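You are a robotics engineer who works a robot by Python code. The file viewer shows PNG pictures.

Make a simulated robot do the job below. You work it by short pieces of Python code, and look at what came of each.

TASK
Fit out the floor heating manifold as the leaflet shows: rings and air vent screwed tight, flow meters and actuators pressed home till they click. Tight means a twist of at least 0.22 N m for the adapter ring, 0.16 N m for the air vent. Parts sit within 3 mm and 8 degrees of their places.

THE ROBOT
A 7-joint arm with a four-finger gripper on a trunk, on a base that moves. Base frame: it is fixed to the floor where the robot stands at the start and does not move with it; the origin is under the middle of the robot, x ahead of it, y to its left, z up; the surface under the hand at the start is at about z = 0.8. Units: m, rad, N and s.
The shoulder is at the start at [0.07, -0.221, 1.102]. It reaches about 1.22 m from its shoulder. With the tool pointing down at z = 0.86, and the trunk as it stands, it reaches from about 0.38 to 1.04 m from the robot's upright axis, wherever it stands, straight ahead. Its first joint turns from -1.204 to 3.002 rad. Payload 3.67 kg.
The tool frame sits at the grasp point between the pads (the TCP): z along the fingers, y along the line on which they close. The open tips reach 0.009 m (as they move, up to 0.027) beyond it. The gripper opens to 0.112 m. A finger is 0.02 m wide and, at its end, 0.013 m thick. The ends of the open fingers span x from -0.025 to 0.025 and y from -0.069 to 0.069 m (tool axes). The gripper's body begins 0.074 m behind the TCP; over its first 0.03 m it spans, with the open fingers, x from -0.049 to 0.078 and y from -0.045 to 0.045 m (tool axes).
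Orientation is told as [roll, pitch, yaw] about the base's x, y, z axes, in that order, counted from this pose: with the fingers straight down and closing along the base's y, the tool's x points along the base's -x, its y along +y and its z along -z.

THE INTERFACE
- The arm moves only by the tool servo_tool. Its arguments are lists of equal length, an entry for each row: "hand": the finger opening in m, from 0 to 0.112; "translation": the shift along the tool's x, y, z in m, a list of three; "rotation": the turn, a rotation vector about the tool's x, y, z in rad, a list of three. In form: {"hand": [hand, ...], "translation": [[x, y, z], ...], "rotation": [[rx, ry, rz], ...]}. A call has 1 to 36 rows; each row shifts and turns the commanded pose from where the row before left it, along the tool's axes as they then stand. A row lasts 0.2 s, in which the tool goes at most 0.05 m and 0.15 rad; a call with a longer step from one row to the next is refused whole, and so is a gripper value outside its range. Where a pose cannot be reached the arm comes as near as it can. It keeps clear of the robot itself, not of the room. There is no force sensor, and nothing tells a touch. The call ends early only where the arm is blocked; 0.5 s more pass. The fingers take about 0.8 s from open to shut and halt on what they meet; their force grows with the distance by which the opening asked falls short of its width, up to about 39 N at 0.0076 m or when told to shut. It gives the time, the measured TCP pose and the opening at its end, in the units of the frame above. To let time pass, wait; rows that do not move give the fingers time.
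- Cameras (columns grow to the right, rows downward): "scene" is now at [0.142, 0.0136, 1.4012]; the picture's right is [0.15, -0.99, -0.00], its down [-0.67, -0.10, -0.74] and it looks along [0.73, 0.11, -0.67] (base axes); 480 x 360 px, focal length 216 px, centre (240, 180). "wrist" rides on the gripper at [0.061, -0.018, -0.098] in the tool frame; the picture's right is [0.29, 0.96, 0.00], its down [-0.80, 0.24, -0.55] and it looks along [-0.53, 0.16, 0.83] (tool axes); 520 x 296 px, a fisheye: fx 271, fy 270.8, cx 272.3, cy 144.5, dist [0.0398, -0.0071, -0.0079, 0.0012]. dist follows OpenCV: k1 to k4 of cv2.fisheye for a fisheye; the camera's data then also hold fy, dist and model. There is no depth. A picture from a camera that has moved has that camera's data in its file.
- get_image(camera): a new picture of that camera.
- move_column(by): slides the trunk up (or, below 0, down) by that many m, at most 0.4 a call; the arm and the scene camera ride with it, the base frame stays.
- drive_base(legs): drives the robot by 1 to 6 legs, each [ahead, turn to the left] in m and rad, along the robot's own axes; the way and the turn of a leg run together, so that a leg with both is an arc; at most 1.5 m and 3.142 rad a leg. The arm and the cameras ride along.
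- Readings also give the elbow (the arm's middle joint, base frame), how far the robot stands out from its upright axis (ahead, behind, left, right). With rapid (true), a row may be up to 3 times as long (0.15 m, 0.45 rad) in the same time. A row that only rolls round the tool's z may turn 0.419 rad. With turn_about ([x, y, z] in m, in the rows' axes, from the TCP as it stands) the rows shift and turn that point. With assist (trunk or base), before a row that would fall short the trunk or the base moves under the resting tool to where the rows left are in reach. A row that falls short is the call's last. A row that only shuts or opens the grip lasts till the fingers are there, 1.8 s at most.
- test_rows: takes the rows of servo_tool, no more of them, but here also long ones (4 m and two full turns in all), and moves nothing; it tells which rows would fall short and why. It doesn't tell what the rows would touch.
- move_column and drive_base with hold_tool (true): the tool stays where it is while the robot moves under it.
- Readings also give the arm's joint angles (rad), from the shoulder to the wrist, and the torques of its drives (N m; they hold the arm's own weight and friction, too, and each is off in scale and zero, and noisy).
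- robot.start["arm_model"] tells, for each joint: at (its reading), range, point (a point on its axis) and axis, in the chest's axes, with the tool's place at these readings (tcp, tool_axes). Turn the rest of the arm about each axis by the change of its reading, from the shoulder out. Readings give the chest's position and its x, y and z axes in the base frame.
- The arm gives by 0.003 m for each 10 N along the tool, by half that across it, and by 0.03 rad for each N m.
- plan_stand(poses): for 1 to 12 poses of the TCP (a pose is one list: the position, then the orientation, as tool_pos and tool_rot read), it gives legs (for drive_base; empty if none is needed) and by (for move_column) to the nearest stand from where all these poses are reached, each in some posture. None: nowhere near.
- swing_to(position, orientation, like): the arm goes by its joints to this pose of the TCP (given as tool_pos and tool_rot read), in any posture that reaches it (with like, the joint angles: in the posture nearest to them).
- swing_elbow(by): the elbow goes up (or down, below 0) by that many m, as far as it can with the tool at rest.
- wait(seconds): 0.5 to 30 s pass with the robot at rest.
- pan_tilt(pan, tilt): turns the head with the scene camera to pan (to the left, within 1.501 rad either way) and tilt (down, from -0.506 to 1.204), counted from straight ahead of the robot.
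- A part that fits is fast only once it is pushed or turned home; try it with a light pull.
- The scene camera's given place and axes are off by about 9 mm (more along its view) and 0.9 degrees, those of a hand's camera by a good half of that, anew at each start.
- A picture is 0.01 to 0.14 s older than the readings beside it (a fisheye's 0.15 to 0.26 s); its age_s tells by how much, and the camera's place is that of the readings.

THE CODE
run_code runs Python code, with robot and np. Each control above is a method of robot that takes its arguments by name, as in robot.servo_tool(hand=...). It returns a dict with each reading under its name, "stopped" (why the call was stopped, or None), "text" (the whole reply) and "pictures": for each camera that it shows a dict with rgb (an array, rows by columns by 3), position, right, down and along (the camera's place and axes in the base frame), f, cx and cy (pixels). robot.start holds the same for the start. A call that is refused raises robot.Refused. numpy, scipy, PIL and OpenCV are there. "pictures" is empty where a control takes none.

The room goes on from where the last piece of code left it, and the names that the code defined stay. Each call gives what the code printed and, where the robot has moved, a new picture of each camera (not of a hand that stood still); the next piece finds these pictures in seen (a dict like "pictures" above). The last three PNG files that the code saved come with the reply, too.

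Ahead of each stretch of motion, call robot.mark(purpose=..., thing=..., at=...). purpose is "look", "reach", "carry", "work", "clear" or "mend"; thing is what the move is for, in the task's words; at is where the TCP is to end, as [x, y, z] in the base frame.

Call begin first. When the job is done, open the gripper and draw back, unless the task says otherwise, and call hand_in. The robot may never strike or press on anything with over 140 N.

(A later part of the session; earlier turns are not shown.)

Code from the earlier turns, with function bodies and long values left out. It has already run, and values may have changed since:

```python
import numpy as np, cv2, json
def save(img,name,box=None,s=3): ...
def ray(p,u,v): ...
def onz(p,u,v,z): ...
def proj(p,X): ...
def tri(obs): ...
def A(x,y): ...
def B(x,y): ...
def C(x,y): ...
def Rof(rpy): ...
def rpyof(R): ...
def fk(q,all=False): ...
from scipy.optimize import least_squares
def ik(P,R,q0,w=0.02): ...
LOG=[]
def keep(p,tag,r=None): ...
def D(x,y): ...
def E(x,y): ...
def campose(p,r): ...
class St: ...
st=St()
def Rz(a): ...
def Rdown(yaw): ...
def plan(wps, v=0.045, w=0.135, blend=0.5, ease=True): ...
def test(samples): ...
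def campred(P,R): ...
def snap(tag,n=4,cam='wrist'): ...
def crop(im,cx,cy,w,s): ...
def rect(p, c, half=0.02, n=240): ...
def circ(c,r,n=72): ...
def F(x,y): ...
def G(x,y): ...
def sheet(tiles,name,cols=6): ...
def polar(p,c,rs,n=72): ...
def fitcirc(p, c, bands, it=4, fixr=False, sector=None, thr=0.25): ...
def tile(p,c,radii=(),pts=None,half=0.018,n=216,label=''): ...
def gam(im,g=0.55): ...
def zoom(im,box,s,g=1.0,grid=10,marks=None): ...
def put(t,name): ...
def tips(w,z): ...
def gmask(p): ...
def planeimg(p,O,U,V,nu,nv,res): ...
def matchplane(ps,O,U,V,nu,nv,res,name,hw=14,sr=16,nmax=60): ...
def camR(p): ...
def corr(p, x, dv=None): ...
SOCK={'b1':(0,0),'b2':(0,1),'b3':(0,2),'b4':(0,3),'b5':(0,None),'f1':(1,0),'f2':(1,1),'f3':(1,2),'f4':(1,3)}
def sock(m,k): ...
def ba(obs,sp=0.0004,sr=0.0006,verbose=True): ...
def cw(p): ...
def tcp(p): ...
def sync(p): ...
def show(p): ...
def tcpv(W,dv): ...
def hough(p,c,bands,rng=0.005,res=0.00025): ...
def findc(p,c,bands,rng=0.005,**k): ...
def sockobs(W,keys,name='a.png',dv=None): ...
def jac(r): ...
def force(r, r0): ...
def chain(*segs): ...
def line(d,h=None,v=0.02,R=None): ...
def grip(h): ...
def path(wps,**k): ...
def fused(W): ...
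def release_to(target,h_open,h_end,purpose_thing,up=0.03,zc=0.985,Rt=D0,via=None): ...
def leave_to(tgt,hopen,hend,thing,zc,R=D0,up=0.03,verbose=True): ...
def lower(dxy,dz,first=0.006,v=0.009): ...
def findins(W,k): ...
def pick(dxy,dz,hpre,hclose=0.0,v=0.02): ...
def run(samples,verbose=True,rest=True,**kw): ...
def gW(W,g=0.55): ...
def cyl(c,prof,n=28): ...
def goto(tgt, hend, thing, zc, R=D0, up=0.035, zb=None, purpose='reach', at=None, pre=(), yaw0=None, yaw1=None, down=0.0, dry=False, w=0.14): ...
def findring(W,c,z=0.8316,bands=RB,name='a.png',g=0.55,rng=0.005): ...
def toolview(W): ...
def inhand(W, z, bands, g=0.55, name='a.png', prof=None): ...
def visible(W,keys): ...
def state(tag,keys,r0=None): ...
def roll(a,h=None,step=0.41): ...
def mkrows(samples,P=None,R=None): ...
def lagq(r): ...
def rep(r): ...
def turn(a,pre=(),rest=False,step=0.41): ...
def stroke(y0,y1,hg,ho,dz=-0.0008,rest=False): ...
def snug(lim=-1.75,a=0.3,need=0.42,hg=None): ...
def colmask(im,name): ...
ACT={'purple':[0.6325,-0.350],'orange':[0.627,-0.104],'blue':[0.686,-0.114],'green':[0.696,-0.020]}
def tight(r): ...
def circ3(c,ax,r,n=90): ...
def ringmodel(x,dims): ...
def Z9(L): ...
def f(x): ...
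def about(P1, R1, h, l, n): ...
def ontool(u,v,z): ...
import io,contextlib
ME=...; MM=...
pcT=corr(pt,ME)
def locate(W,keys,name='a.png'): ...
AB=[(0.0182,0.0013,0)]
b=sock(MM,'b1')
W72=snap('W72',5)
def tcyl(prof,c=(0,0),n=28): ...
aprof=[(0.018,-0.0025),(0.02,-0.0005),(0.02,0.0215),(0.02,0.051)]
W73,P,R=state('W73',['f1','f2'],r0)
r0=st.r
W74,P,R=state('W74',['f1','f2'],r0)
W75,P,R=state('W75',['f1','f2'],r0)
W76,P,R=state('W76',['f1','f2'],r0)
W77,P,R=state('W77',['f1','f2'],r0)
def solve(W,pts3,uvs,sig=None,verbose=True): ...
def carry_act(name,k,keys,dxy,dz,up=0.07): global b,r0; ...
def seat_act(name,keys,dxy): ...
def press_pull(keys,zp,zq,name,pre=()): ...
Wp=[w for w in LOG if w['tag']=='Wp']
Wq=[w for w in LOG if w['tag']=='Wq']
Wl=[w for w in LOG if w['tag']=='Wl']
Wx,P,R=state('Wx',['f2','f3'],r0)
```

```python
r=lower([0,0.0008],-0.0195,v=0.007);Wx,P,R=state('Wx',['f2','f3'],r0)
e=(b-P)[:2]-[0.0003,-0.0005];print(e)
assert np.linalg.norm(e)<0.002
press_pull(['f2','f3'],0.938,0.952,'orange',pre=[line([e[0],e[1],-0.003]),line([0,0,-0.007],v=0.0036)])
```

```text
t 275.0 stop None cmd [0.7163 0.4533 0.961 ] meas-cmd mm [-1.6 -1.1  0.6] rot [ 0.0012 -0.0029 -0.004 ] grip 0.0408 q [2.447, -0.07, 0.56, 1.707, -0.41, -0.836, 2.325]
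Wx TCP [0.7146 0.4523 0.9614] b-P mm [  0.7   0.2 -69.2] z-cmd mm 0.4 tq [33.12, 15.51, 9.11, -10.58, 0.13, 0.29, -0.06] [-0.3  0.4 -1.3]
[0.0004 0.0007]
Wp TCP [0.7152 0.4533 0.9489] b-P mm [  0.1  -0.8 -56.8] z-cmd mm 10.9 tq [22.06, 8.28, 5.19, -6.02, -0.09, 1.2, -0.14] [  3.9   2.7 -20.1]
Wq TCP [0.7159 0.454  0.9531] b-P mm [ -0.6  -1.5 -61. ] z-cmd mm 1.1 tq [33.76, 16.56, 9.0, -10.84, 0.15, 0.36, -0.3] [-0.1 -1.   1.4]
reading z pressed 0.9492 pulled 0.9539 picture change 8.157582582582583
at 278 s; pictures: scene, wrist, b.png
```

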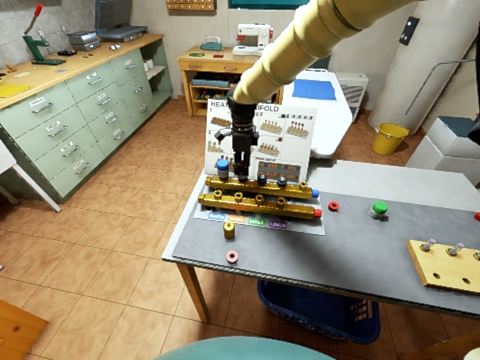

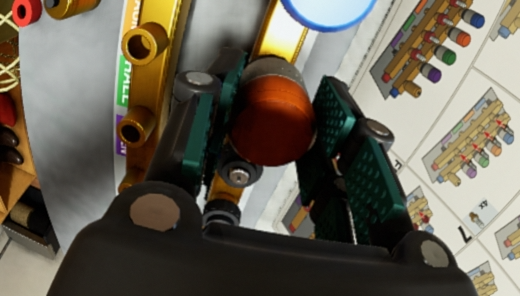

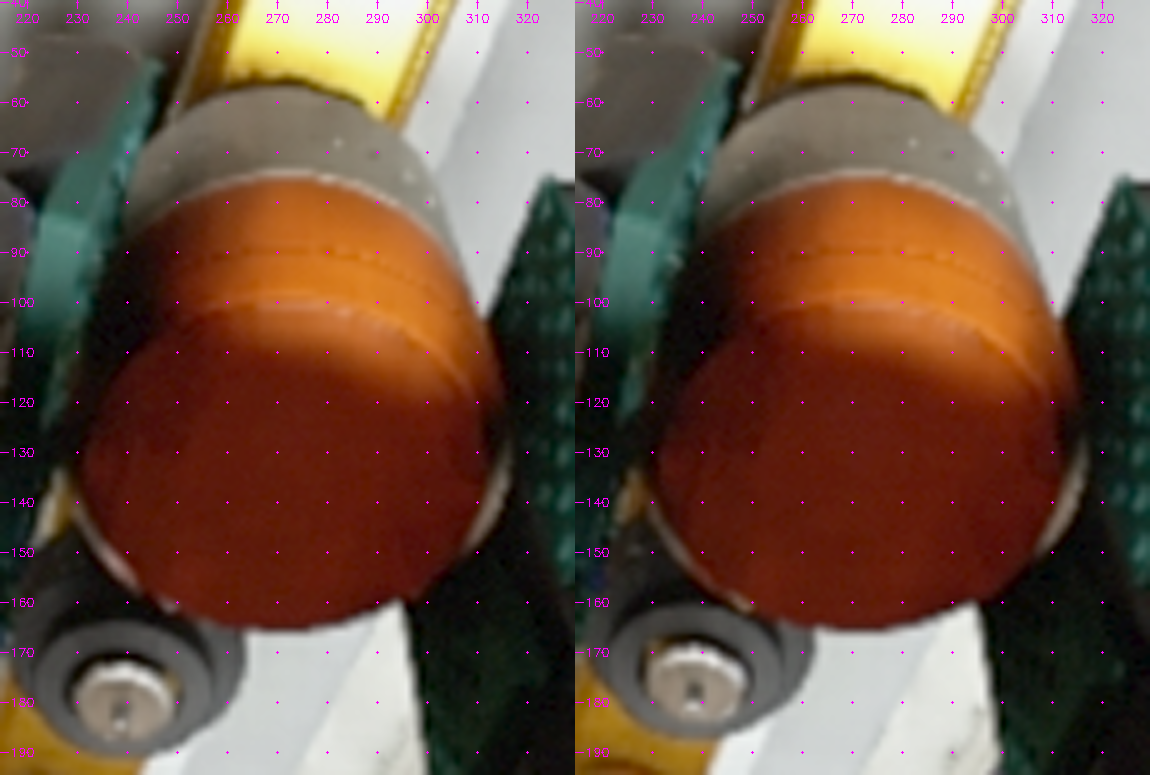

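```python
def press_pull(keys,zp,zq,name,pre=(),hold=1):
    r0=st.r
    r=run(chain(*pre,lambda:line([0,0,zp-st.P[2]],v=0.005)(),lambda:[(st.P,st.R,st.h)]*hold),verbose=False);Wb,P1,R=state('Wp',keys,r0);z1=r['tool_pos'][2];print('stopped',r['stopped'],rpyof(R))
    r=run(chain(line([0,0,zq-st.P[2]],v=0.007)),verbose=False);Wc,P2,R=state('Wq',keys,r0)
    print('reading z pressed',z1,'pulled',r['tool_pos'][2],'picture change',np.abs(Wb['rgb'].astype(float)-Wc['rgb'])[:, :180].mean())
    put(np.hstack([zoom(x['rgb'],(215,40,330,195),5,0.6) for x in (Wb,Wc)]),'b.png');return P1,P2
press_pull(['f2','f3'],0.928,0.9515,'orange',pre=[line([-0.0006,-0.0006,0.022],v=0.011),grip(0.0),line([0,0,-0.022],v=0.006)],hold=2)
```

```text
Wp TCP [0.7149 0.4526 0.9453] b-P mm [  0.4  -0.1 -53.2] z-cmd mm 17.3 tq [14.95, 3.13, 4.43, -2.08, 0.31, 1.23, -0.16] [  3.3   6.6 -33.5]
stopped None [ 0.0097 -0.0007 -1.5027]
Wq TCP [0.715  0.4534 0.9527] b-P mm [  0.3  -1.  -60.5] z-cmd mm 1.2 tq [33.45, 16.86, 9.08, -11.15, 0.17, 0.19, -0.23] [ 0.8  0.3 -0.4]
reading z pressed 0.9454 pulled 0.952 picture change 12.030055055055055
at 283 s; pictures: scene, wrist, b.png
```

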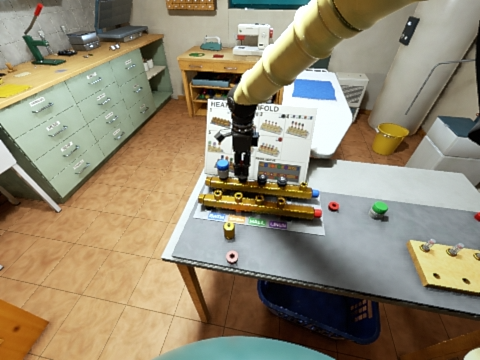

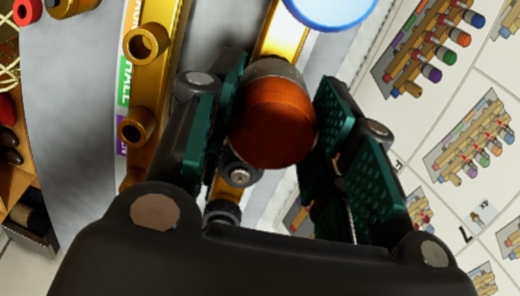

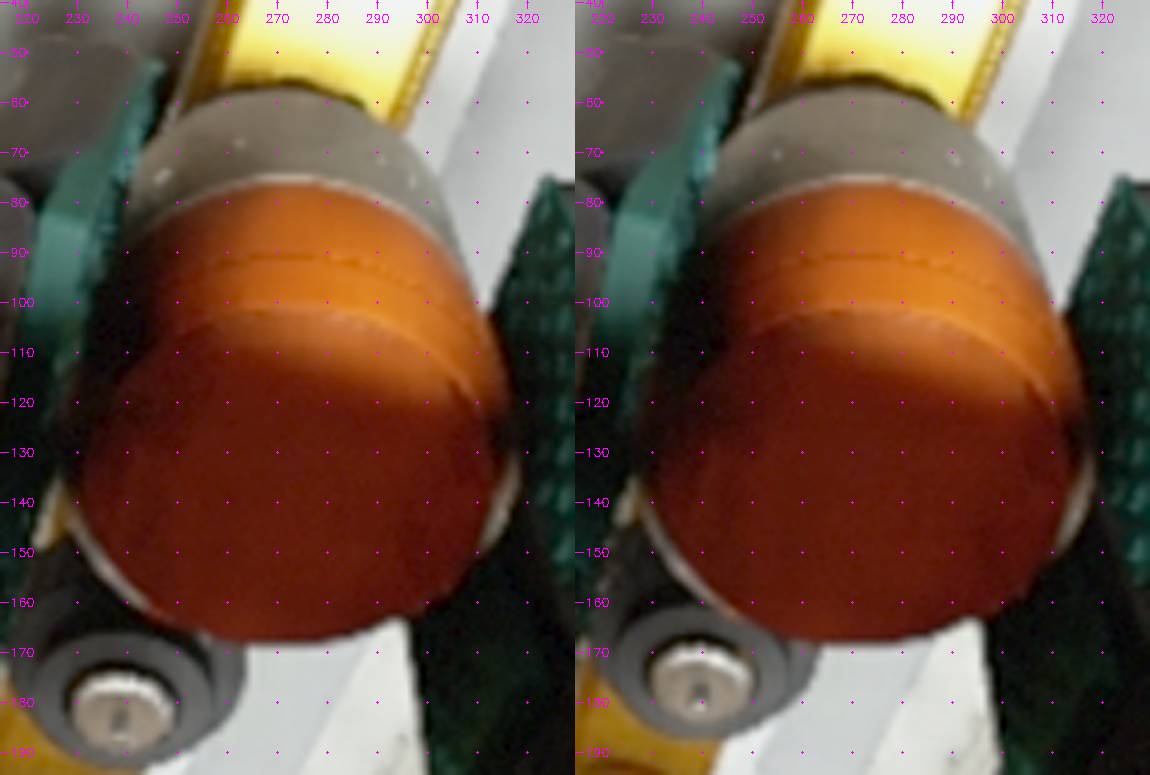

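```python
Wp=[w for w in LOG if w['tag']=='Wp'];Wq=[w for w in LOG if w['tag']=='Wq']
def pose_from(W,keys,rings,show_=None):
    with contextlib.redirect_stdout(io.StringIO()): o=sockobs(W,keys,None)
    X=[sock(MM,q[0]) for q in o];U=[q[2] for q in o];sg=[0.25]*len(o)
    P,R=solve(W,X,U,sg,verbose=False);p=corr(gW(W,0.6),ME,W['dv'])
    for k in rings:
        c0=sock(MM,k)+[0,0,0.0125];cc,R_,pts=findc(p,c0,[(0.0137,0.0011,0),(0.0088,0.0008,1)],rng=0.002)
        if show_ is not None: show_.append(tile(p,cc,R_,pts,half=0.022,label=W['tag']+k))
        X.append(c0);U.append(proj(p,cc)[0]);sg.append(0.4);rr=(cc-c0)*1000
    P,R=solve(W,X,U,sg,verbose=False);return P,R,corr(W,ME,W['dv']),rr
def faredge(W,cols=range(262,280)):
    im=W['rgb'].astype(float).sum(2);out=[]
    for c in cols:
        g=np.diff(im[155:176,c]);i=np.argmax(g);w=g[max(i-1,0):i+2].clip(0);out.append(155+.5+(np.arange(max(i-1,0),i+2)*w).sum()/w.sum())
    pf=np.polyfit(list(cols),out,2);c=-pf[1]/2/pf[0];return c,np.polyval(pf,c)
tiles=[]
for W,k,keys,rg in [(W73,'b1',['f1','f2'],['b2']),(W74,'b1',['f1','f2'],['b2']),(W77,'b1',['f1','f2'],['b2'])]+[(w,'b2',['f2','f3'],['b3']) for w in Wp+Wq[-1:]]:
    P,R,p,rr=pose_from(W,keys,rg,tiles);c,row=faredge(W);bb=sock(MM,k)
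    zs=np.linspace(0.945,0.965,81);rows=[proj(p,circ([bb[0],bb[1],z-0.0005],0.0188,180))[:,1].max() for z in zs]
    # in-hand height if the part is on the tool axis
    zt=np.linspace(0.004,-0.010,57);rt=[proj(pcT,circ([-0.0005,0.0002,z+0.0005],0.0188,180))[:,1].max() for z in zt]
    ih=np.interp(row,rt,zt)
    print(W['tag'],'socket in tool',np.round(R.T@(bb-P)*1000,2),'far edge %.2f'%row,'top z on socket axis %.4f'%np.interp(row,rows,zs),' by in-hand %.4f'%(P[2]-ih),'ring res',np.round(rr[:2],1))
sheet(tiles,'a.png',4)
```

```text
W73 socket in tool [ 0.    0.27 59.54] far edge 163.50 top z on socket axis 0.9520  by in-hand 0.9512 ring res [ 0.1 -0.2]
W74 socket in tool [-0.67  0.44 57.56] far edge 163.73 top z on socket axis 0.9492  by in-hand 0.9494 ring res [-0.1 -0. ]
W77 socket in tool [-0.66  0.47 57.57] far edge 163.72 top z on socket axis 0.9493  by in-hand 0.9494 ring res [ 0.1 -0.1]
Wp socket in tool [-1.22 -0.02 56.63] far edge 166.35 top z on socket axis 0.9498  by in-hand 0.9505 ring res [-0.1 -0.2]
Wp socket in tool [-0.63 -0.17 56.  ] far edge 166.39 top z on socket axis 0.9499  by in-hand 0.9499 ring res [ 0.2 -0.4]
Traceback (most recent call last):
  File "code103", line 19, in <module>
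    P,R,p,rr=pose_from(W,keys,rg,tiles);c,row=faredge(W);bb=sock(MM,k)
                                              ~~~~~~~^^^
  File "code103", line 15, in faredge
    g=np.diff(im[155:176,c]);i=np.argmax(g);w=g[max(i-1,0):i+2].clip(0);out.append(155+.5+(np.arange(max(i-1,0),i+2)*w).sum()/w.sum())
                                                                                           ~~~~~~~~~~~~~~~~~~~~~~~~~^~
ValueError: operands could not be broadcast together with shapes (3,) (2,)
at 283 s; pictures: none, as the robot has not moved
```

```python
def faredge(W,cols=range(262,280),lo=155,hi=174):
    im=W['rgb'].astype(float)[...,1];out=[]
    for c in cols:
        g=np.diff(im[lo:hi,c]);i=int(np.clip(np.argmax(g),1,len(g)-2));w=g[i-1:i+2].clip(1e-3);out.append(lo+.5+(np.arange(i-1,i+2)*w).sum()/w.sum())
    cols=np.array(list(cols));out=np.array(out);s=least_squares(lambda x:x[0]-(cols-x[1])**2/70-out,[np.median(out),270],loss='cauchy',f_scale=0.3);return s.x[1],s.x[0]
def acth(W,k,keys,rg,tiles=None):
    P,R,p,rr=pose_from(W,keys,rg,tiles);c,row=faredge(W);bb=sock(MM,k)
    zs=np.linspace(0.94,0.965,101);rows=[proj(p,circ([bb[0],bb[1],z-0.0005],0.0188,180))[:,1].max() for z in zs]
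    zt=np.linspace(0.004,-0.010,57);rt=[proj(pcT,circ([-0.0005,0.0002,z+0.0005],0.0188,180))[:,1].max() for z in zt]
    ih=np.interp(row,rt,zt)
    print(W['tag'],'socket in tool',np.round(R.T@(bb-P)*1000,2),'far edge %.2f'%row,'top z on socket axis %.4f'%np.interp(row,rows,zs),' by in-hand %.4f'%(P[2]-ih),'ring res',np.round(rr[:2],1))
tiles=[]
for W,k,keys,rg in [(W77,'b1',['f1','f2'],['b2'])]+[(w,'b2',['f2','f3'],['b3']) for w in Wp+Wq[-1:]]: acth(W,k,keys,rg,tiles)
sheet(tiles,'a.png',6)
```

```text
W77 socket in tool [-0.66  0.47 57.57] far edge 163.96 top z on socket axis 0.9495  by in-hand 0.9496 ring res [ 0.1 -0.1]
Wp socket in tool [-1.22 -0.02 56.63] far edge 166.52 top z on socket axis 0.9500  by in-hand 0.9507 ring res [-0.1 -0.2]
Wp socket in tool [-0.63 -0.17 56.  ] far edge 166.42 top z on socket axis 0.9499  by in-hand 0.9500 ring res [ 0.2 -0.4]
Wp socket in tool [-0.82 -0.27 56.56] far edge 166.45 top z on socket axis 0.9503  by in-hand 0.9505 ring res [ 0.  -0.3]
Wp socket in tool [-0.13 -0.11 53.16] far edge 169.02 top z on socket axis 0.9495  by in-hand 0.9491 ring res [-0.2 -0.2]
Wq socket in tool [-1.01  0.16 60.32] far edge 169.05 top z on socket axis 0.9557  by in-hand 0.9563 ring res [ 0.1 -0.4]
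at 283 s; pictures: a.png
```

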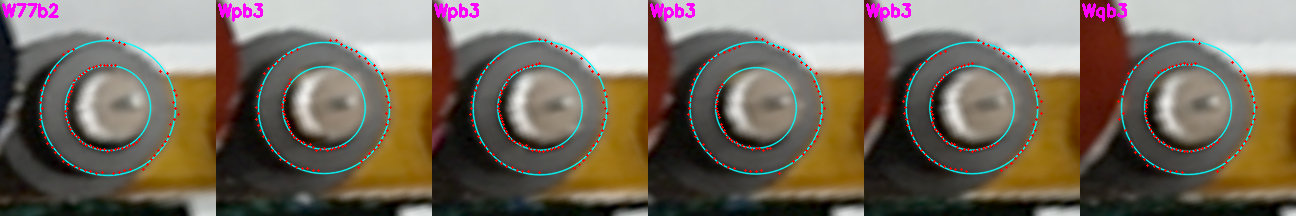

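```python
r=run(chain(line([-0.0004,-0.0004,0.020],v=0.011),grip(0.0),line([0,0,-0.0215],v=0.006)),verbose=False);r0=r
W=snap('s0',3);print('cmd',st.P[2],'read',r['tool_pos']);acth(W,'b2',['f2','f3'],['b3'])
for z in (0.942,0.937,0.933):
    r=run(chain(line([0,0,z-st.P[2]],v=0.003)),verbose=False);W=snap('s',3);print('cmd',z,'read',r['tool_pos'],'force',force(r,r0)[0]);acth(W,'b2',['f2','f3'],['b3'])
```

```text
cmd 0.9500000000000001 read [0.7164, 0.4533, 0.9502]
s0 socket in tool [-0.74 -0.28 58.65] far edge 169.02 top z on socket axis 0.9545  by in-hand 0.9546 ring res [-0.3 -0.4]
cmd 0.942 read [0.715, 0.4523, 0.9459] force [ 1.9  1.3 -6.8]
s socket in tool [-0.18 -0.09 53.31] far edge 169.02 top z on socket axis 0.9497  by in-hand 0.9493 ring res [-0.1 -0.2]
cmd 0.937 read [0.7149, 0.4523, 0.9459] force [  2.2   3.9 -17.8]
s socket in tool [-0.24 -0.11 53.36] far edge 169.07 top z on socket axis 0.9497  by in-hand 0.9494 ring res [-0.2 -0.1]
cmd 0.933 read [0.715, 0.4523, 0.9459] force [  3.5   4.5 -24.6]
s socket in tool [-0.21 -0.09 53.27] far edge 169.03 top z on socket axis 0.9497  by in-hand 0.9492 ring res [-0.1 -0.2]
at 287 s; pictures: scene, wrist
```

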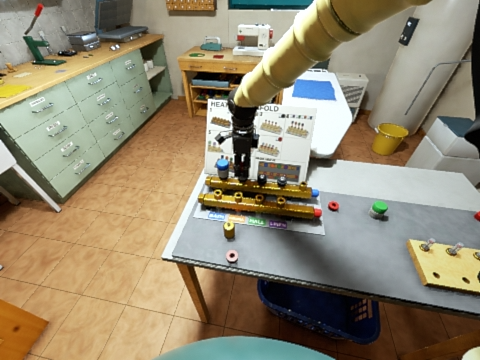

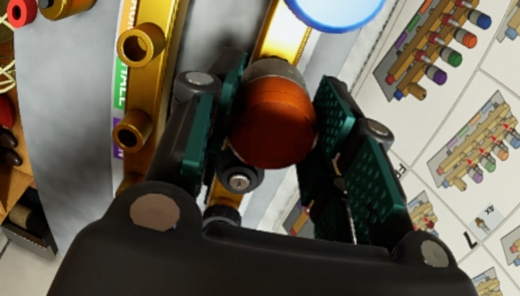

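```python
Wb=W
r=run(chain(line([0,0,0.011],v=0.004),line([0,0,0.0033],v=0.0017)),verbose=False);W=snap('s',3);print('cmd',st.P[2],'read',r['tool_pos'],'force',force(r,r0)[0]);acth(W,'b2',['f2','f3'],['b3'])
print('picture change',np.abs(Wb['rgb'].astype(float)-W['rgb'])[:, :180].mean())
```

```text
cmd 0.9473 read [0.7149, 0.4523, 0.9459] force [-0.8 -0.2  3.7]
s socket in tool [-0.27 -0.15 53.42] far edge 169.03 top z on socket axis 0.9497  by in-hand 0.9494 ring res [-0.1 -0.2]
picture change 6.4491991991991995
at 289 s; pictures: scene, wrist
```

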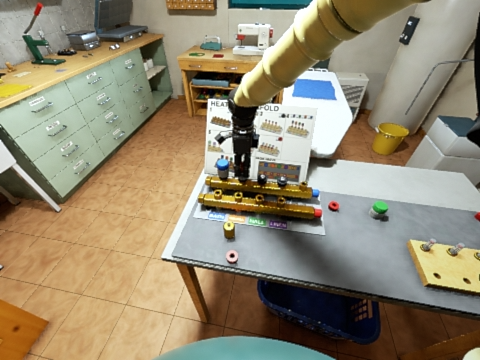

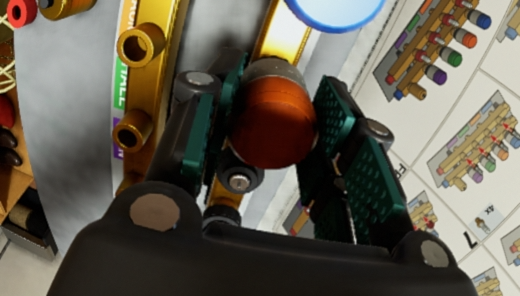

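```python
r=run(chain(line([0,0,0.0011])),verbose=False);W=snap('s',3);print('cmd',st.P[2],'read',r['tool_pos'],'force',force(r,r0)[0]);acth(W,'b2',['f2','f3'],['b3'])
```

```text
cmd 0.9484 read [0.7149, 0.4523, 0.9459] force [-1.  -1.1  5. ]
s socket in tool [-0.27 -0.11 53.39] far edge 169.07 top z on socket axis 0.9498  by in-hand 0.9494 ring res [-0.  -0.3]
at 290 s; pictures: scene, wrist
```

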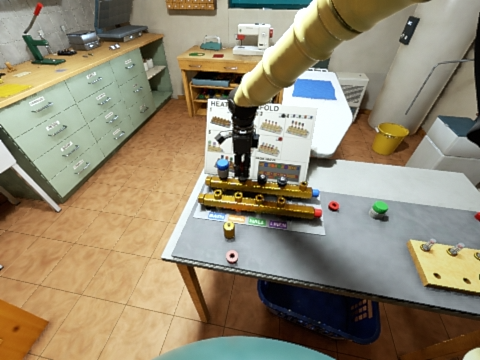

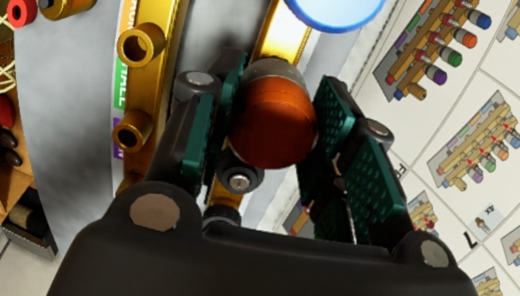

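```python
robot.mark(purpose="clear",thing="orange actuator",at=(st.P+[0,0,0.04]).tolist())
run(chain(grip(0.056)),rest=False,verbose=False)
r=goto(ACT['green']+[0.908],0.058,"green actuator",0.99,up=0.04,zb=0.955,at=ACT['green']+[0.859],yaw1=-1.5,down=0.015)
W80=snap('W80');d=findring(W80,ACT['green'],z=0.8635,bands=AB,g=1.0);print(r['elbow'])
S7=snap('S7',4,'scene');put(zoom(S7['rgb'],(190,150,330,225),9),'b.png')
```

```text
t 293.8 stop None cmd [ 0.696 -0.02   0.908] meas-cmd mm [-1.  -2.4  0.3] rot [ 0.0032 -0.0028 -0.004 ] grip 0.0575 q [2.599, 0.532, 0.052, 1.967, -0.752, -0.735, 1.915]
centre [ 0.6977 -0.0181  0.8635] [0.0183] TCP [ 0.6947 -0.0214  0.908 ] d [ 0.0029  0.0033 -0.0445]
[0.3702, -0.1391, 1.467]
at 294 s; pictures: scene, wrist, a.png, b.png
```

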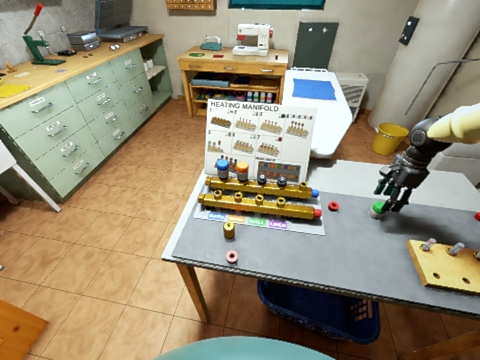

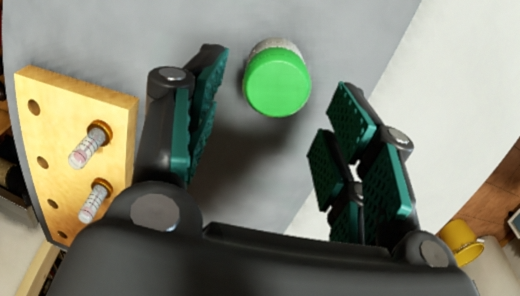

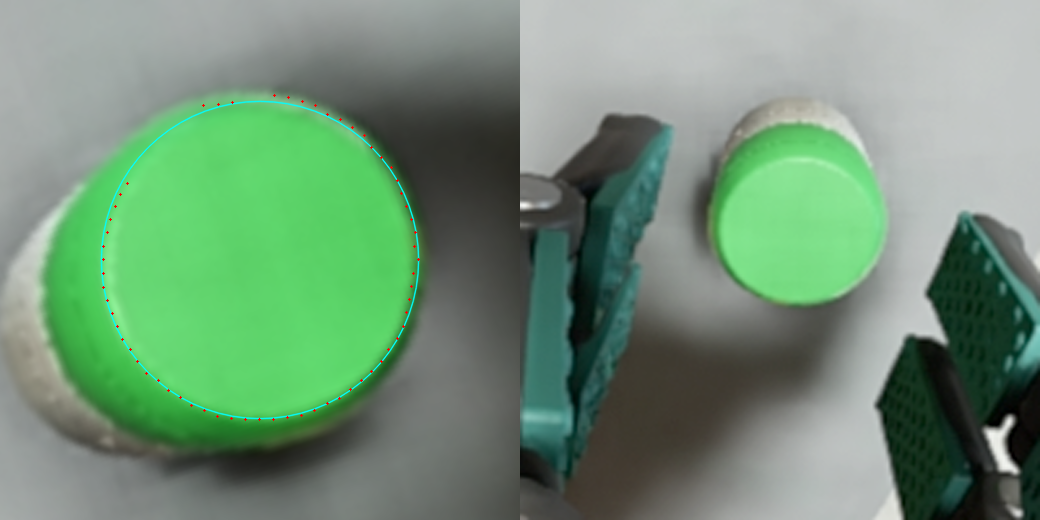

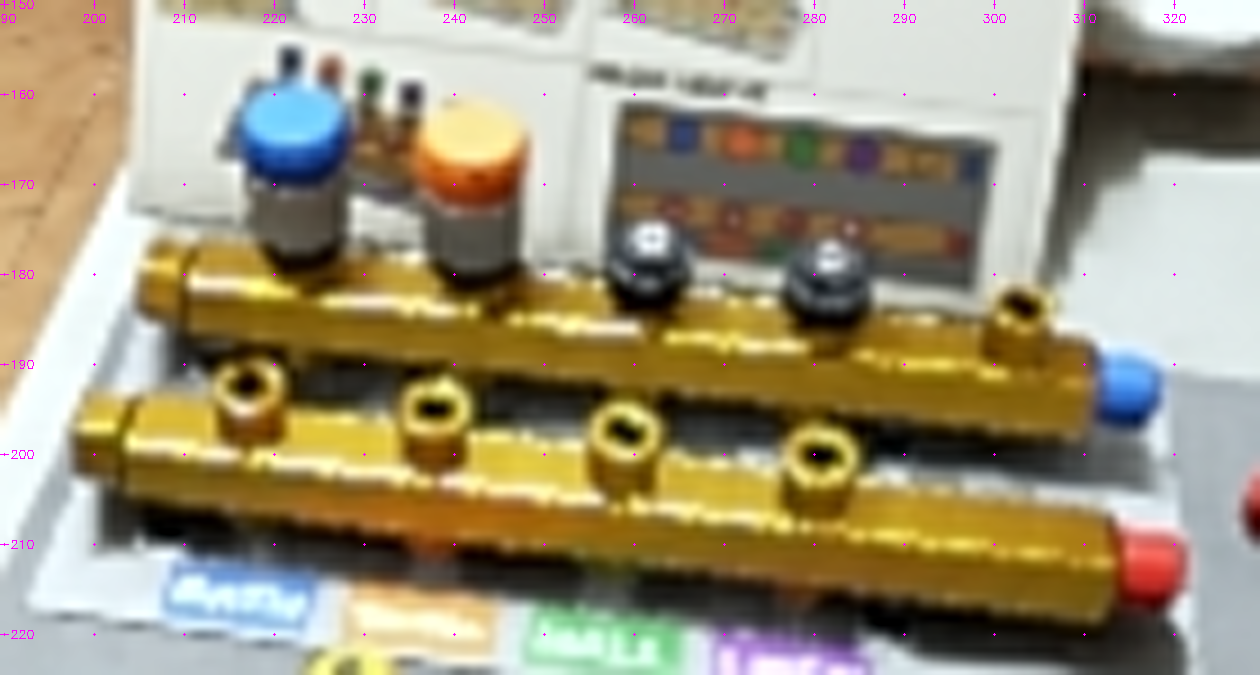

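```python
d=carry_act('green','b3',['f3','f4'],[0.0026,0.003],-0.049)
W=LOG[-1];print(faredge(W))
```

```text
t 295.4 stop None cmd [ 0.6986 -0.017   0.859 ] meas-cmd mm [-2.7 -0.7  1.9] rot [ 0.0012 -0.0029 -0.002 ] grip 0.041 q [2.517, 0.518, 0.051, 1.967, -0.782, -0.653, 1.943]
t 298.8 stop None cmd [0.718  0.3828 0.971 ] meas-cmd mm [-3.5  0.9  1.6] rot [ 0.0002 -0.003  -0.004 ] grip 0.041 q [2.489, 0.023, 0.51, 1.785, -0.443, -0.824, 2.274]
[32.85, 10.4, 9.28, -10.96, 0.18, 0.21, -0.19]
f3 [0.1691 0.5512 0.    ] [0.0087 0.0128]
f4 [ 0.0186 -0.108   0.    ] [0.0082 0.0131]
dv [-0.4283 -0.7833 -0.6958  0.4924 -0.4862 -0.3207] res [-0.13  0.15  0.12 -0.18] TCP [0.7144 0.3838 0.9725] rpy [ 0.0023 -0.0001 -1.5033]
in tool [-0.0014  0.0021  0.0803] base [ 0.0024 -0.0012 -0.0803]
(np.float64(270.66521580806676), np.float64(167.29220822556607))
at 299 s; pictures: scene, wrist, c.png, b.png
```

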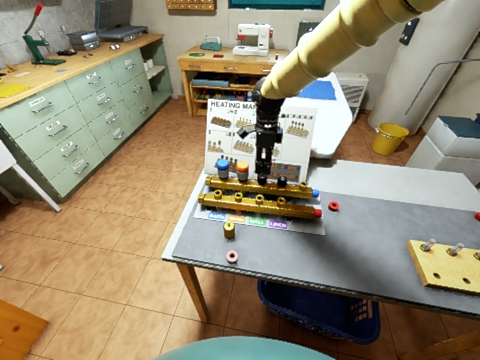

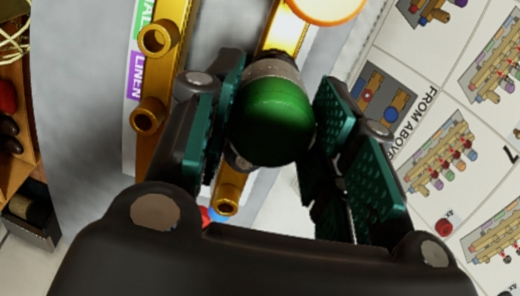

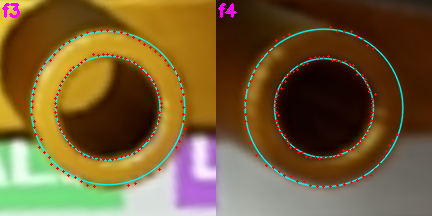

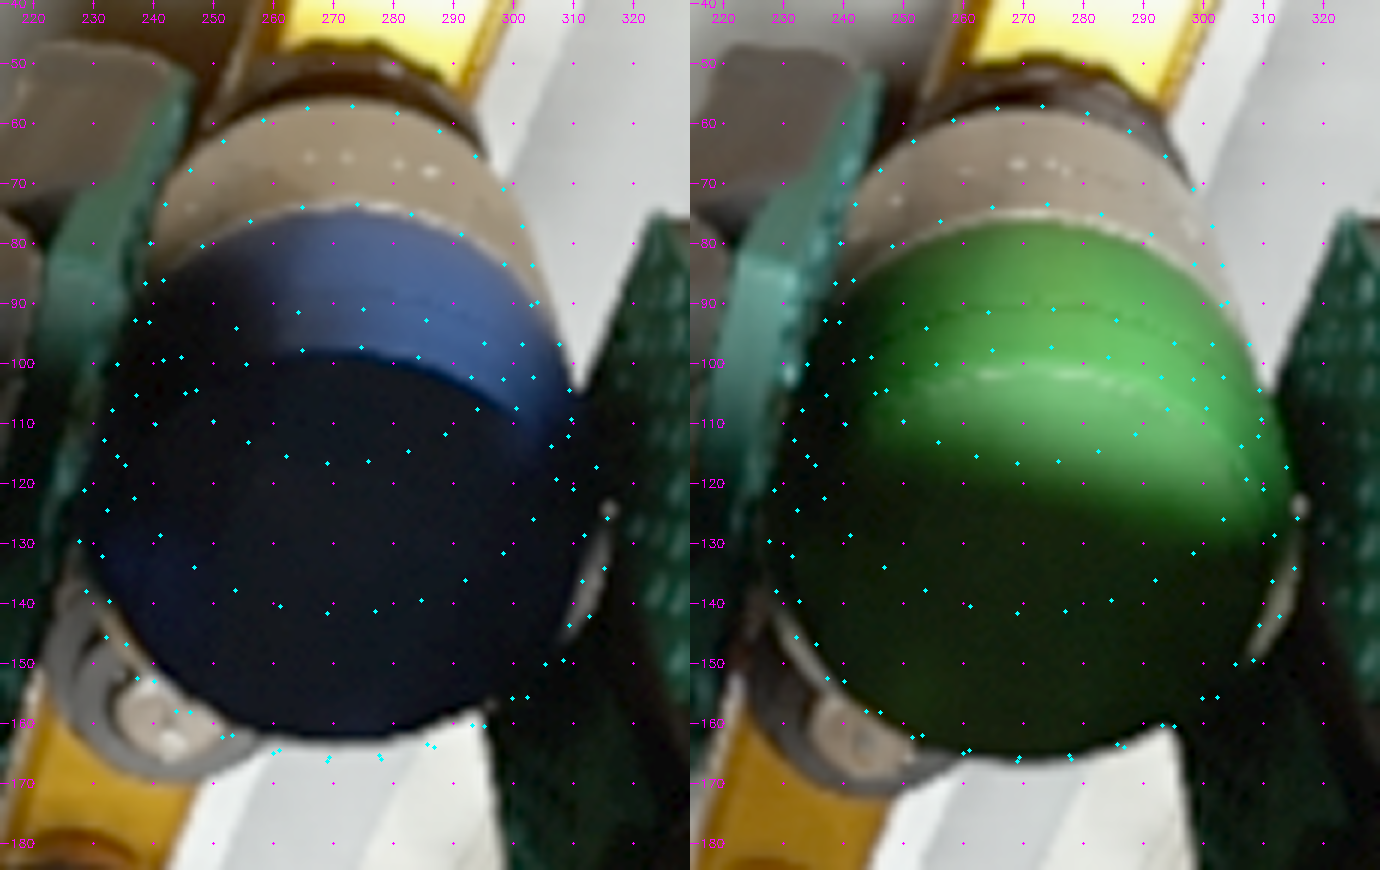

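```python
def seat_act(name,k,keys,rg,dxy,zc):
    global r0
    r=lower(dxy,0.958-st.P[2],first=0.005,v=0.007);W,P,R=state('Wl',keys);r0=r
    e=(b-P)[:2]-[0.0002,-0.0005];print('left over',e);assert np.linalg.norm(e)<0.002
    off=P[2]-st.P[2]
    robot.mark(purpose="work",thing=name+" actuator",at=[b[0],b[1],zc])
    r=run(chain(line([e[0],e[1],-0.003]),lambda:line([0,0,zc-off-0.009-st.P[2]],v=0.0032)()),verbose=False)
    W=snap('press',3);print('cmd',st.P[2],'read',r['tool_pos'],'force',force(r,r0)[0]);acth(W,k,keys,rg)
    return off,W
def pull(k,keys,rg,zc,off,d=0.0026):
    r=run(chain(lambda:line([0,0,zc-off-0.0008-st.P[2]],v=0.0042)(),line([0,0,d+0.0008],v=0.0018)),verbose=False)
    W=snap('pull',3);print('cmd',st.P[2],'read',r['tool_pos'],'force',force(r,r0)[0]);acth(W,k,keys,rg)
off,W=seat_act('green','b3',['f3','f4'],['b4'],[0.0021,-0.0007],0.9471)
```

```text
t 299.7 stop None cmd [0.7201 0.3821 0.958 ] meas-cmd mm [-1.1 -0.3  0.6] rot [ 0.0022 -0.0029 -0.004 ] grip 0.041 q [2.47, 0.014, 0.499, 1.782, -0.445, -0.803, 2.269]
Wl TCP [0.7179 0.3827 0.9583] b-P mm [ -1.2  -0.2 -66.2] z-cmd mm 0.3 tq [33.39, 11.07, 9.16, -10.07, 0.15, 0.21, -0.26] 
left over [-0.0014  0.0003]
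cmd 0.9377674854118591 read [0.7182, 0.3836, 0.9487] force [  3.5  -1.5 -18. ]
press socket in tool [-1.29  0.01 55.88] far edge 167.39 top z on socket axis 0.9498  by in-hand 0.9506 ring res [-0.1 -0.5]
at 302 s; pictures: scene, wrist
```

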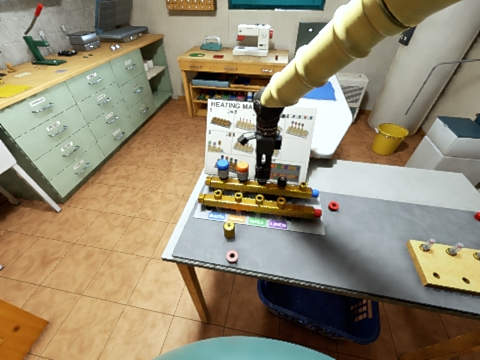

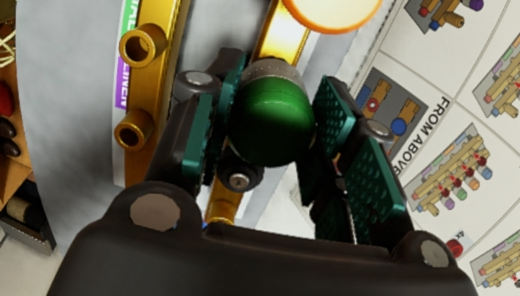

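```python
pull('b3',['f3','f4'],['b4'],0.9480,0.0005)
```

```text
cmd 0.9501 read [0.7182, 0.3836, 0.9487] force [ 2.  -3.5  5.2]
pull socket in tool [-1.3  -0.04 55.95] far edge 167.38 top z on socket axis 0.9499  by in-hand 0.9507 ring res [ 0.  -0.7]
at 303 s; pictures: scene, wrist
```

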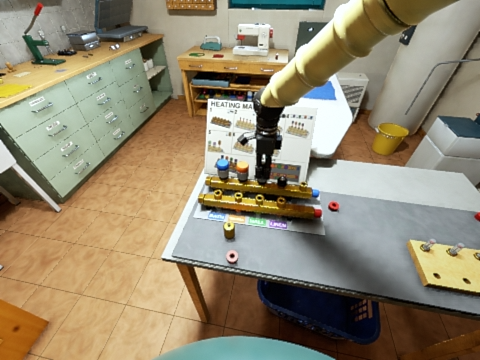

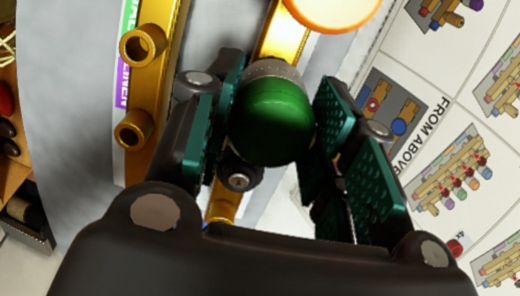

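```python
robot.mark(purpose="clear",thing="green actuator",at=(st.P+[0,0,0.04]).tolist())
run(chain(grip(0.056)),rest=False,verbose=False)
r=goto([0.6345,-0.349,0.912],0.058,"purple actuator",0.99,up=0.04,zb=0.96,at=ACT['purple']+[0.86],yaw1=-0.5,down=0.02)
W81=snap('W81');d=findring(W81,ACT['purple'],z=0.8635,bands=AB,g=1.0);print(r['elbow'],r['chest axes'])
```

```text
t 309.5 stop None cmd [ 0.6345 -0.349   0.912 ] meas-cmd mm [-6.2  0.1  2. ] rot [ 0.0006 -0.0072 -0.007 ] grip 0.0575 q [2.869, 0.862, -0.37, 1.731, -0.829, -0.909, 0.419]
centre [ 0.6376 -0.3486  0.8635] [0.0178] TCP [ 0.6304 -0.3485  0.9137] d [ 0.0072 -0.0001 -0.0502]
[0.2382, -0.2871, 1.4093] [[0.9986, 0.0525, -0.0001], [-0.0525, 0.9986, 0.0006], [0.0002, -0.0006, 1.0]]
at 309 s; pictures: scene, wrist, a.png
```

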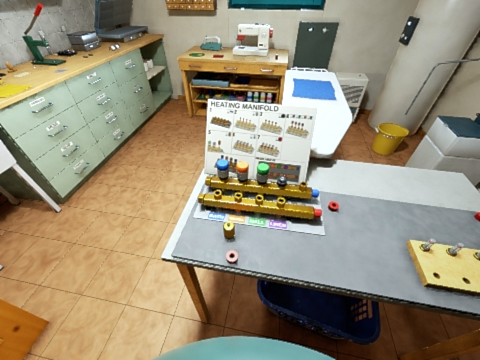

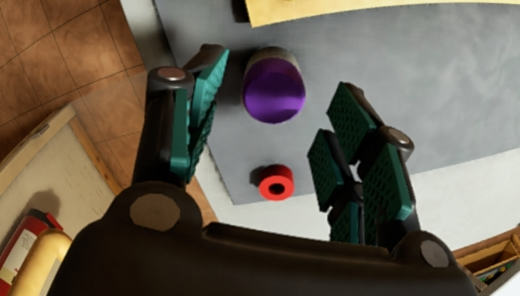

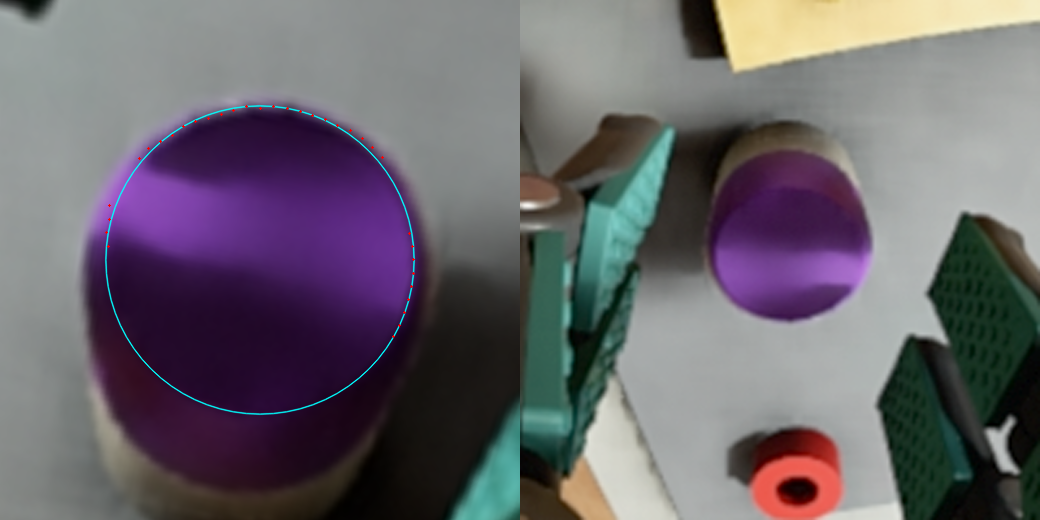

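```python
d=carry_act('purple','b4',['f4'],[0.006,0.0],-0.0525)
W=LOG[-1];print(faredge(W),visible(W,SOCK))
P,R,p,rr=pose_from(W,['f4','b5'],[]) if False else (None,)*4
```

```text
t 310.9 stop None cmd [ 0.6405 -0.349   0.8595] meas-cmd mm [-1.6  0.2  4.8] rot [ 0.0016 -0.0054 -0.005 ] grip 0.0409 q [2.766, 0.894, -0.332, 1.71, -0.848, -0.848, 0.431]
t 315.9 stop None cmd [0.7195 0.3129 0.971 ] meas-cmd mm [-1.4 -1.2  0.2] rot [ 0.0025 -0.0068  0.003 ] grip 0.0409 q [2.594, -0.113, 0.241, 1.848, -0.044, -0.73, 1.848]
[30.81, 12.86, 2.99, -11.09, 0.24, 0.29, -0.24]
f4 [0.7358 0.6793 0.    ] [0.0086 0.0126]
dv [-0.5493 -0.2877  0.7967 -0.2686 -0.3905  1.4688] res [-0.09 -0.05] TCP [0.7165 0.3137 0.9709] rpy [ 0.0052  0.0028 -1.4991]
in tool [-0.0014  0.0012  0.0788] base [ 0.0017 -0.0011 -0.0788]
(np.float64(272.0327638474722), np.float64(160.40066265569982)) [('b4', np.float64(0.81)), ('b5', np.float64(0.44)), ('f4', np.float64(1.0))]
at 316 s; pictures: scene, wrist, c.png, b.png
```

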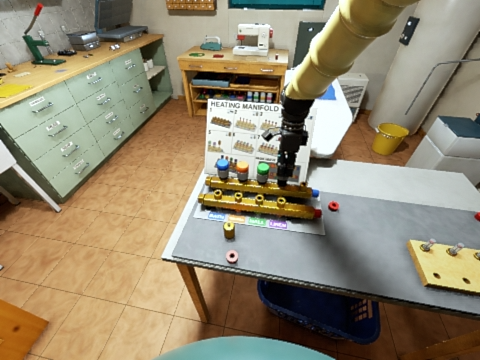

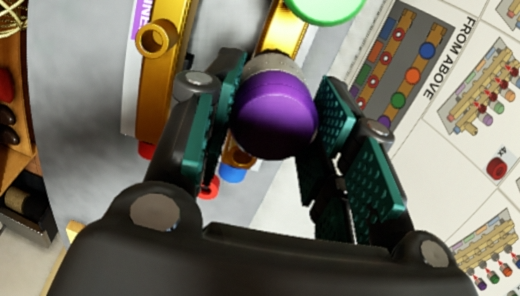

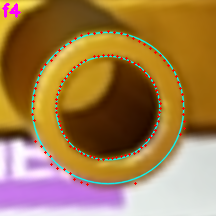

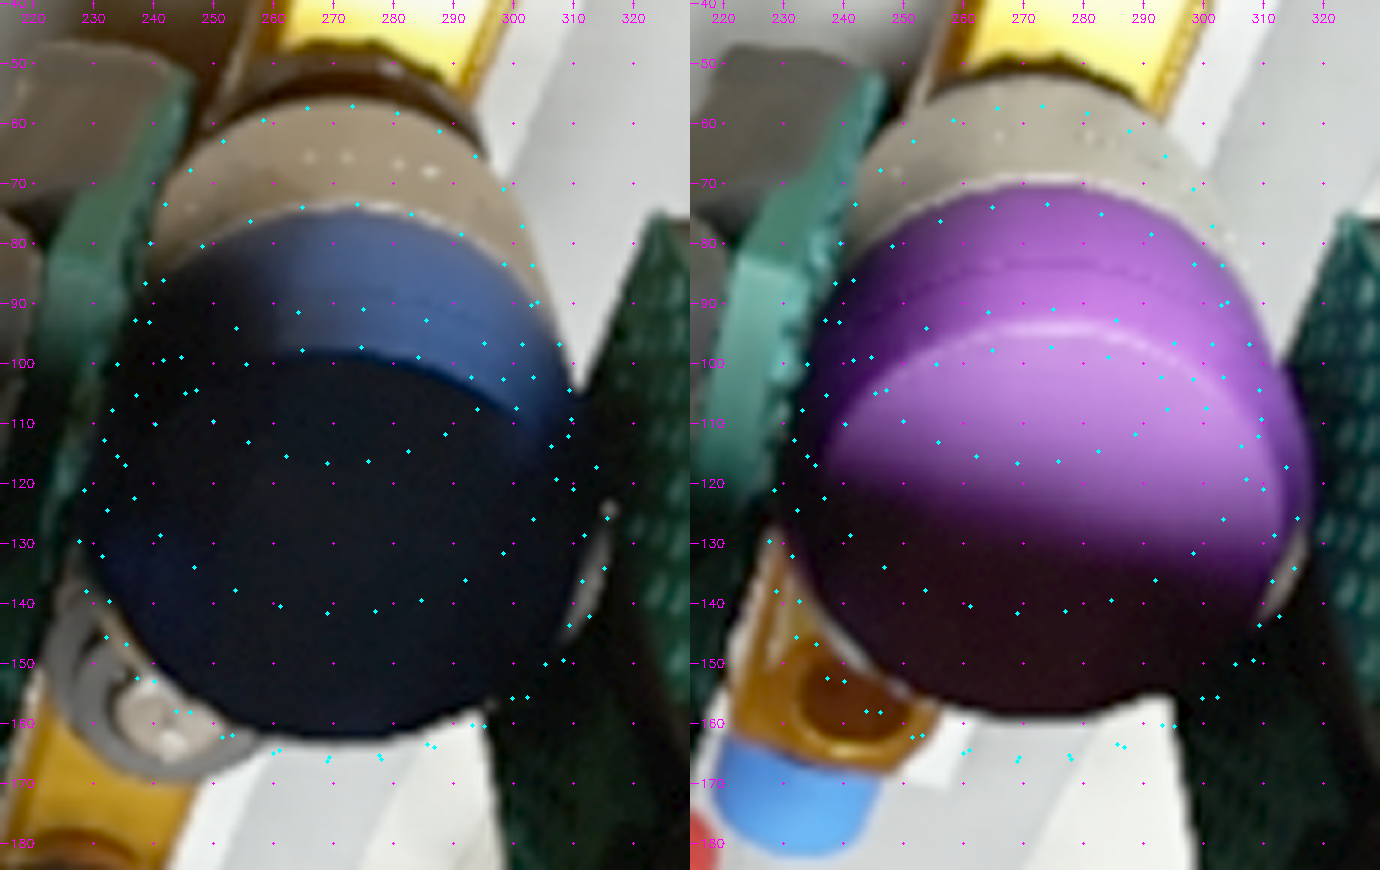

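```python
def rowsof(x):
    out=[]
    for rad,z,near in [(0.021,0.0535,1),(0.0205,0.024,1),(0.020,0.0045,1),(0.018,0.0,1),(0.0188,0.0005,0)]:
        c=np.array([x[0]+x[2]*(z-0.0535),0.0003,x[1]+z]);uv=proj(pcT,circ3(c,np.array([x[2],0,1.]),rad,180));out.append(uv[:,1].min() if near else uv[:,1].max())
    return np.array(out)
x0=np.array([-0.0006,-0.0002,0]);print(rowsof(x0))
dr=np.array([52.0-56.3,69.5-74,83.5-88.5,93.3-98,160.4-163.96])
s=least_squares(lambda x:np.r_[(rowsof(x)-rowsof(x0)-dr)/0.35,x[2]/0.015],x0,x_scale=[.001,.001,.01],diff_step=None);print(s.x,s.fun)
P,R,O=locate(W,['f4'],None);print(R.T@(b-P))
```

```text
[ 55.5369  72.3506  88.1182  96.5576 164.5778]
[ 0.0023 -0.0006  0.0064] [ 0.1844 -0.264   0.433  -0.375   0.0586  0.4234]
f4 [0.7358 0.6793 0.    ] [0.0086 0.0126]
dv [-0.5493 -0.2877  0.7967 -0.2686 -0.3905  1.4688] res [-0.09 -0.05] TCP [0.7165 0.3137 0.9709] rpy [ 0.0052  0.0028 -1.4991]
[-0.0014  0.0012  0.0788]
at 316 s; pictures: none, as the robot has not moved
```

```python
r=lower([0.0009,-0.0036],0.9605-st.P[2],first=0.005,v=0.007);W,P,R=state('Wl',['f4']);r0=r
print(R.T@(b-P)*1000,faredge(W),visible(W,SOCK))
P,R,O=locate(W,['f4','b5']);print(R.T@(b-P)*1000)
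put(np.hstack([zoom(x['rgb'],(215,40,330,185),6,0.6,marks=tcyl(aprof)) for x in (W73,W)]),'b.png')
```

```text
t 316.8 stop None cmd [0.7204 0.3093 0.9605] meas-cmd mm [ 0.  -1.8  0.4] rot [ 0.0025 -0.0068  0.003 ] grip 0.0409 q [2.581, -0.113, 0.234, 1.852, -0.045, -0.714, 1.845]
Wl TCP [0.7188 0.3094 0.9614] b-P mm [ -0.6   3.2 -69.2] z-cmd mm 0.9 tq [31.32, 12.14, 3.17, -10.48, 0.2, 0.13, -0.22] 
[ 3.0903 -0.7827 69.2136] (np.float64(272.5327777838978), np.float64(160.3810590405972)) [('b4', np.float64(0.81)), ('b5', np.float64(0.19)), ('f4', np.float64(1.0))]
f4 [-1.2181  0.6748  0.    ] [0.0087 0.0128]
b5 [-0.9888  0.2621  0.    ] [0.0082 0.013 ]
dv [ 0.7641 -0.7939 -0.5797  0.187  -0.6014  1.8092] res [ 0.    0.01 -0.04 -0.02] TCP [0.7187 0.3093 0.9611] rpy [ 0.006   0.0019 -1.4991]
[ 3.1668 -0.6625 68.9708]
at 317 s; pictures: scene, wrist, a.png, b.png
```

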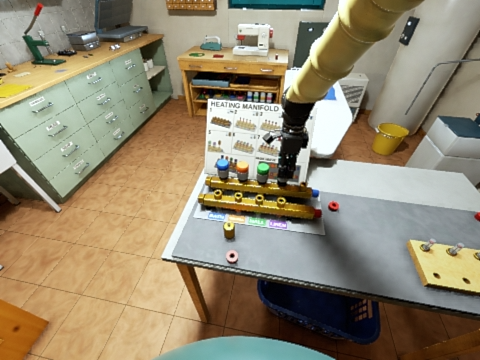

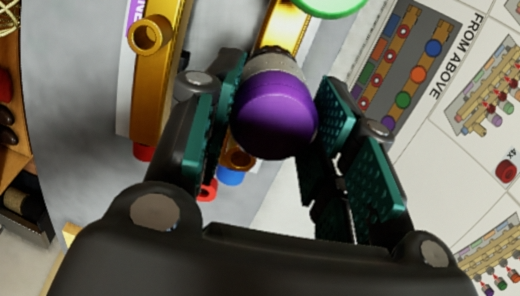

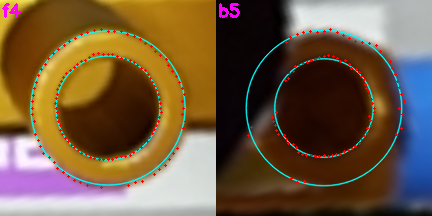

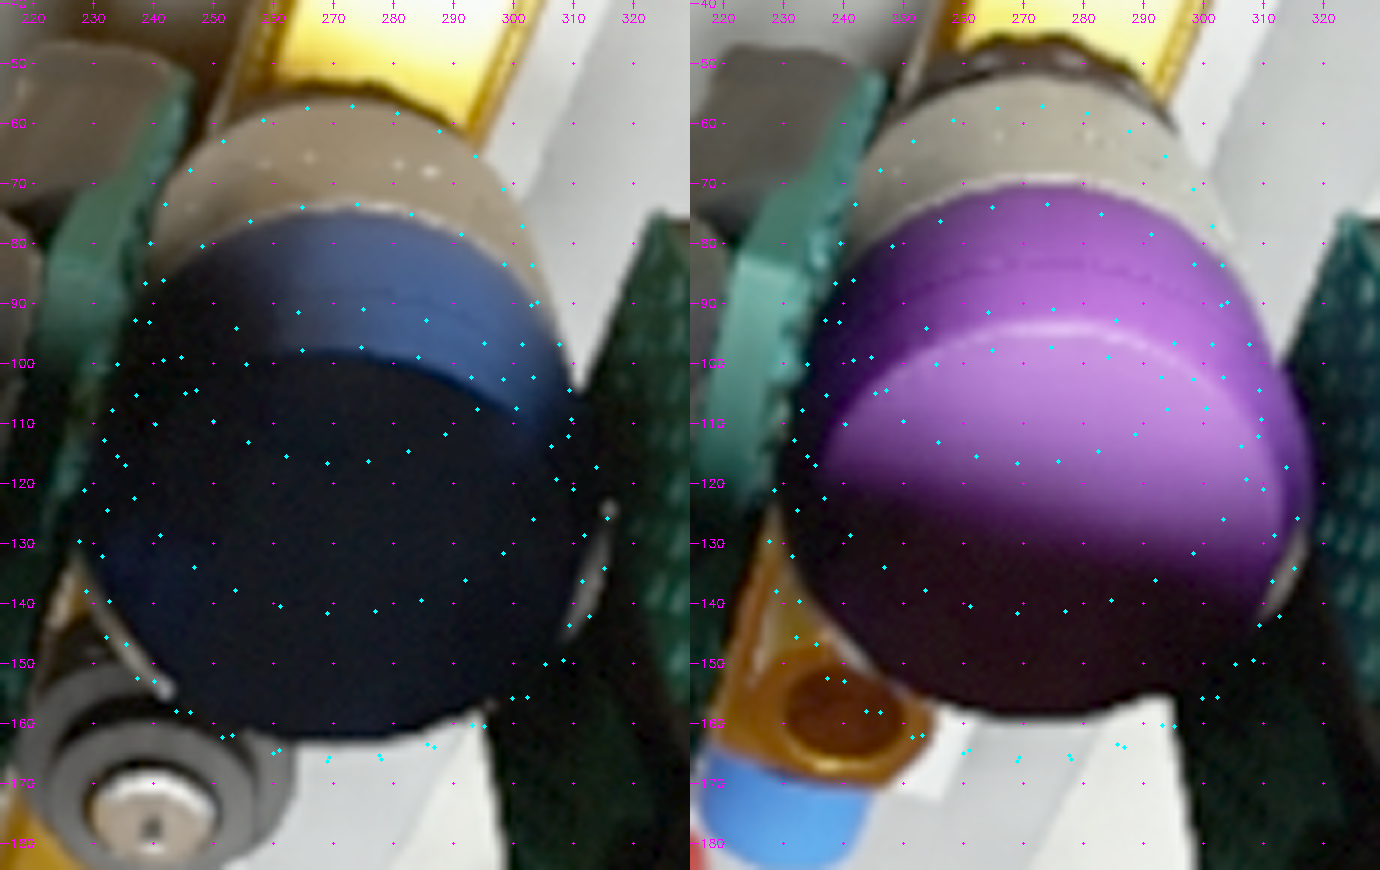

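```python
robot.mark(purpose="work",thing="purple actuator",at=[b[0],b[1],0.949])
r=run(chain(line([-0.0008,0.0008,-0.003]),lambda:line([0,0,0.9396-st.P[2]],v=0.0032)()),verbose=False)
W=snap('press',3);print('cmd',st.P[2],'read',r['tool_pos'],'force',force(r,r0)[0]);acth(W,'b4',['f4','b5'],[]) if False else None
def acth2(W):
    with contextlib.redirect_stdout(io.StringIO()): P,R,O=locate(W,['f4','b5'],None)
    p=corr(W,ME,W['dv']);c,row=faredge(W);zs=np.linspace(0.94,0.965,101);rows=[proj(p,circ([b[0],b[1],z-0.0005],0.0188,180))[:,1].max() for z in zs]
    print('socket in tool',np.round(R.T@(b-P)*1000,2),'TCP',P,'far edge %.2f'%row,'top z %.4f'%np.interp(row,rows,zs));return P
P=acth2(W)
put(np.hstack([zoom(x['rgb'],(215,40,330,185),6,0.6,marks=tcyl(aprof)) for x in (W77,W)]),'b.png')
```

```text
cmd 0.9396 read [0.7196, 0.31, 0.951] force [  0.7  -1.9 -21.1]
socket in tool [ 1.11 -0.35 58.8 ] TCP [0.7179 0.3111 0.9509] far edge 160.38 top z 0.9502
at 319 s; pictures: scene, wrist, b.png
```

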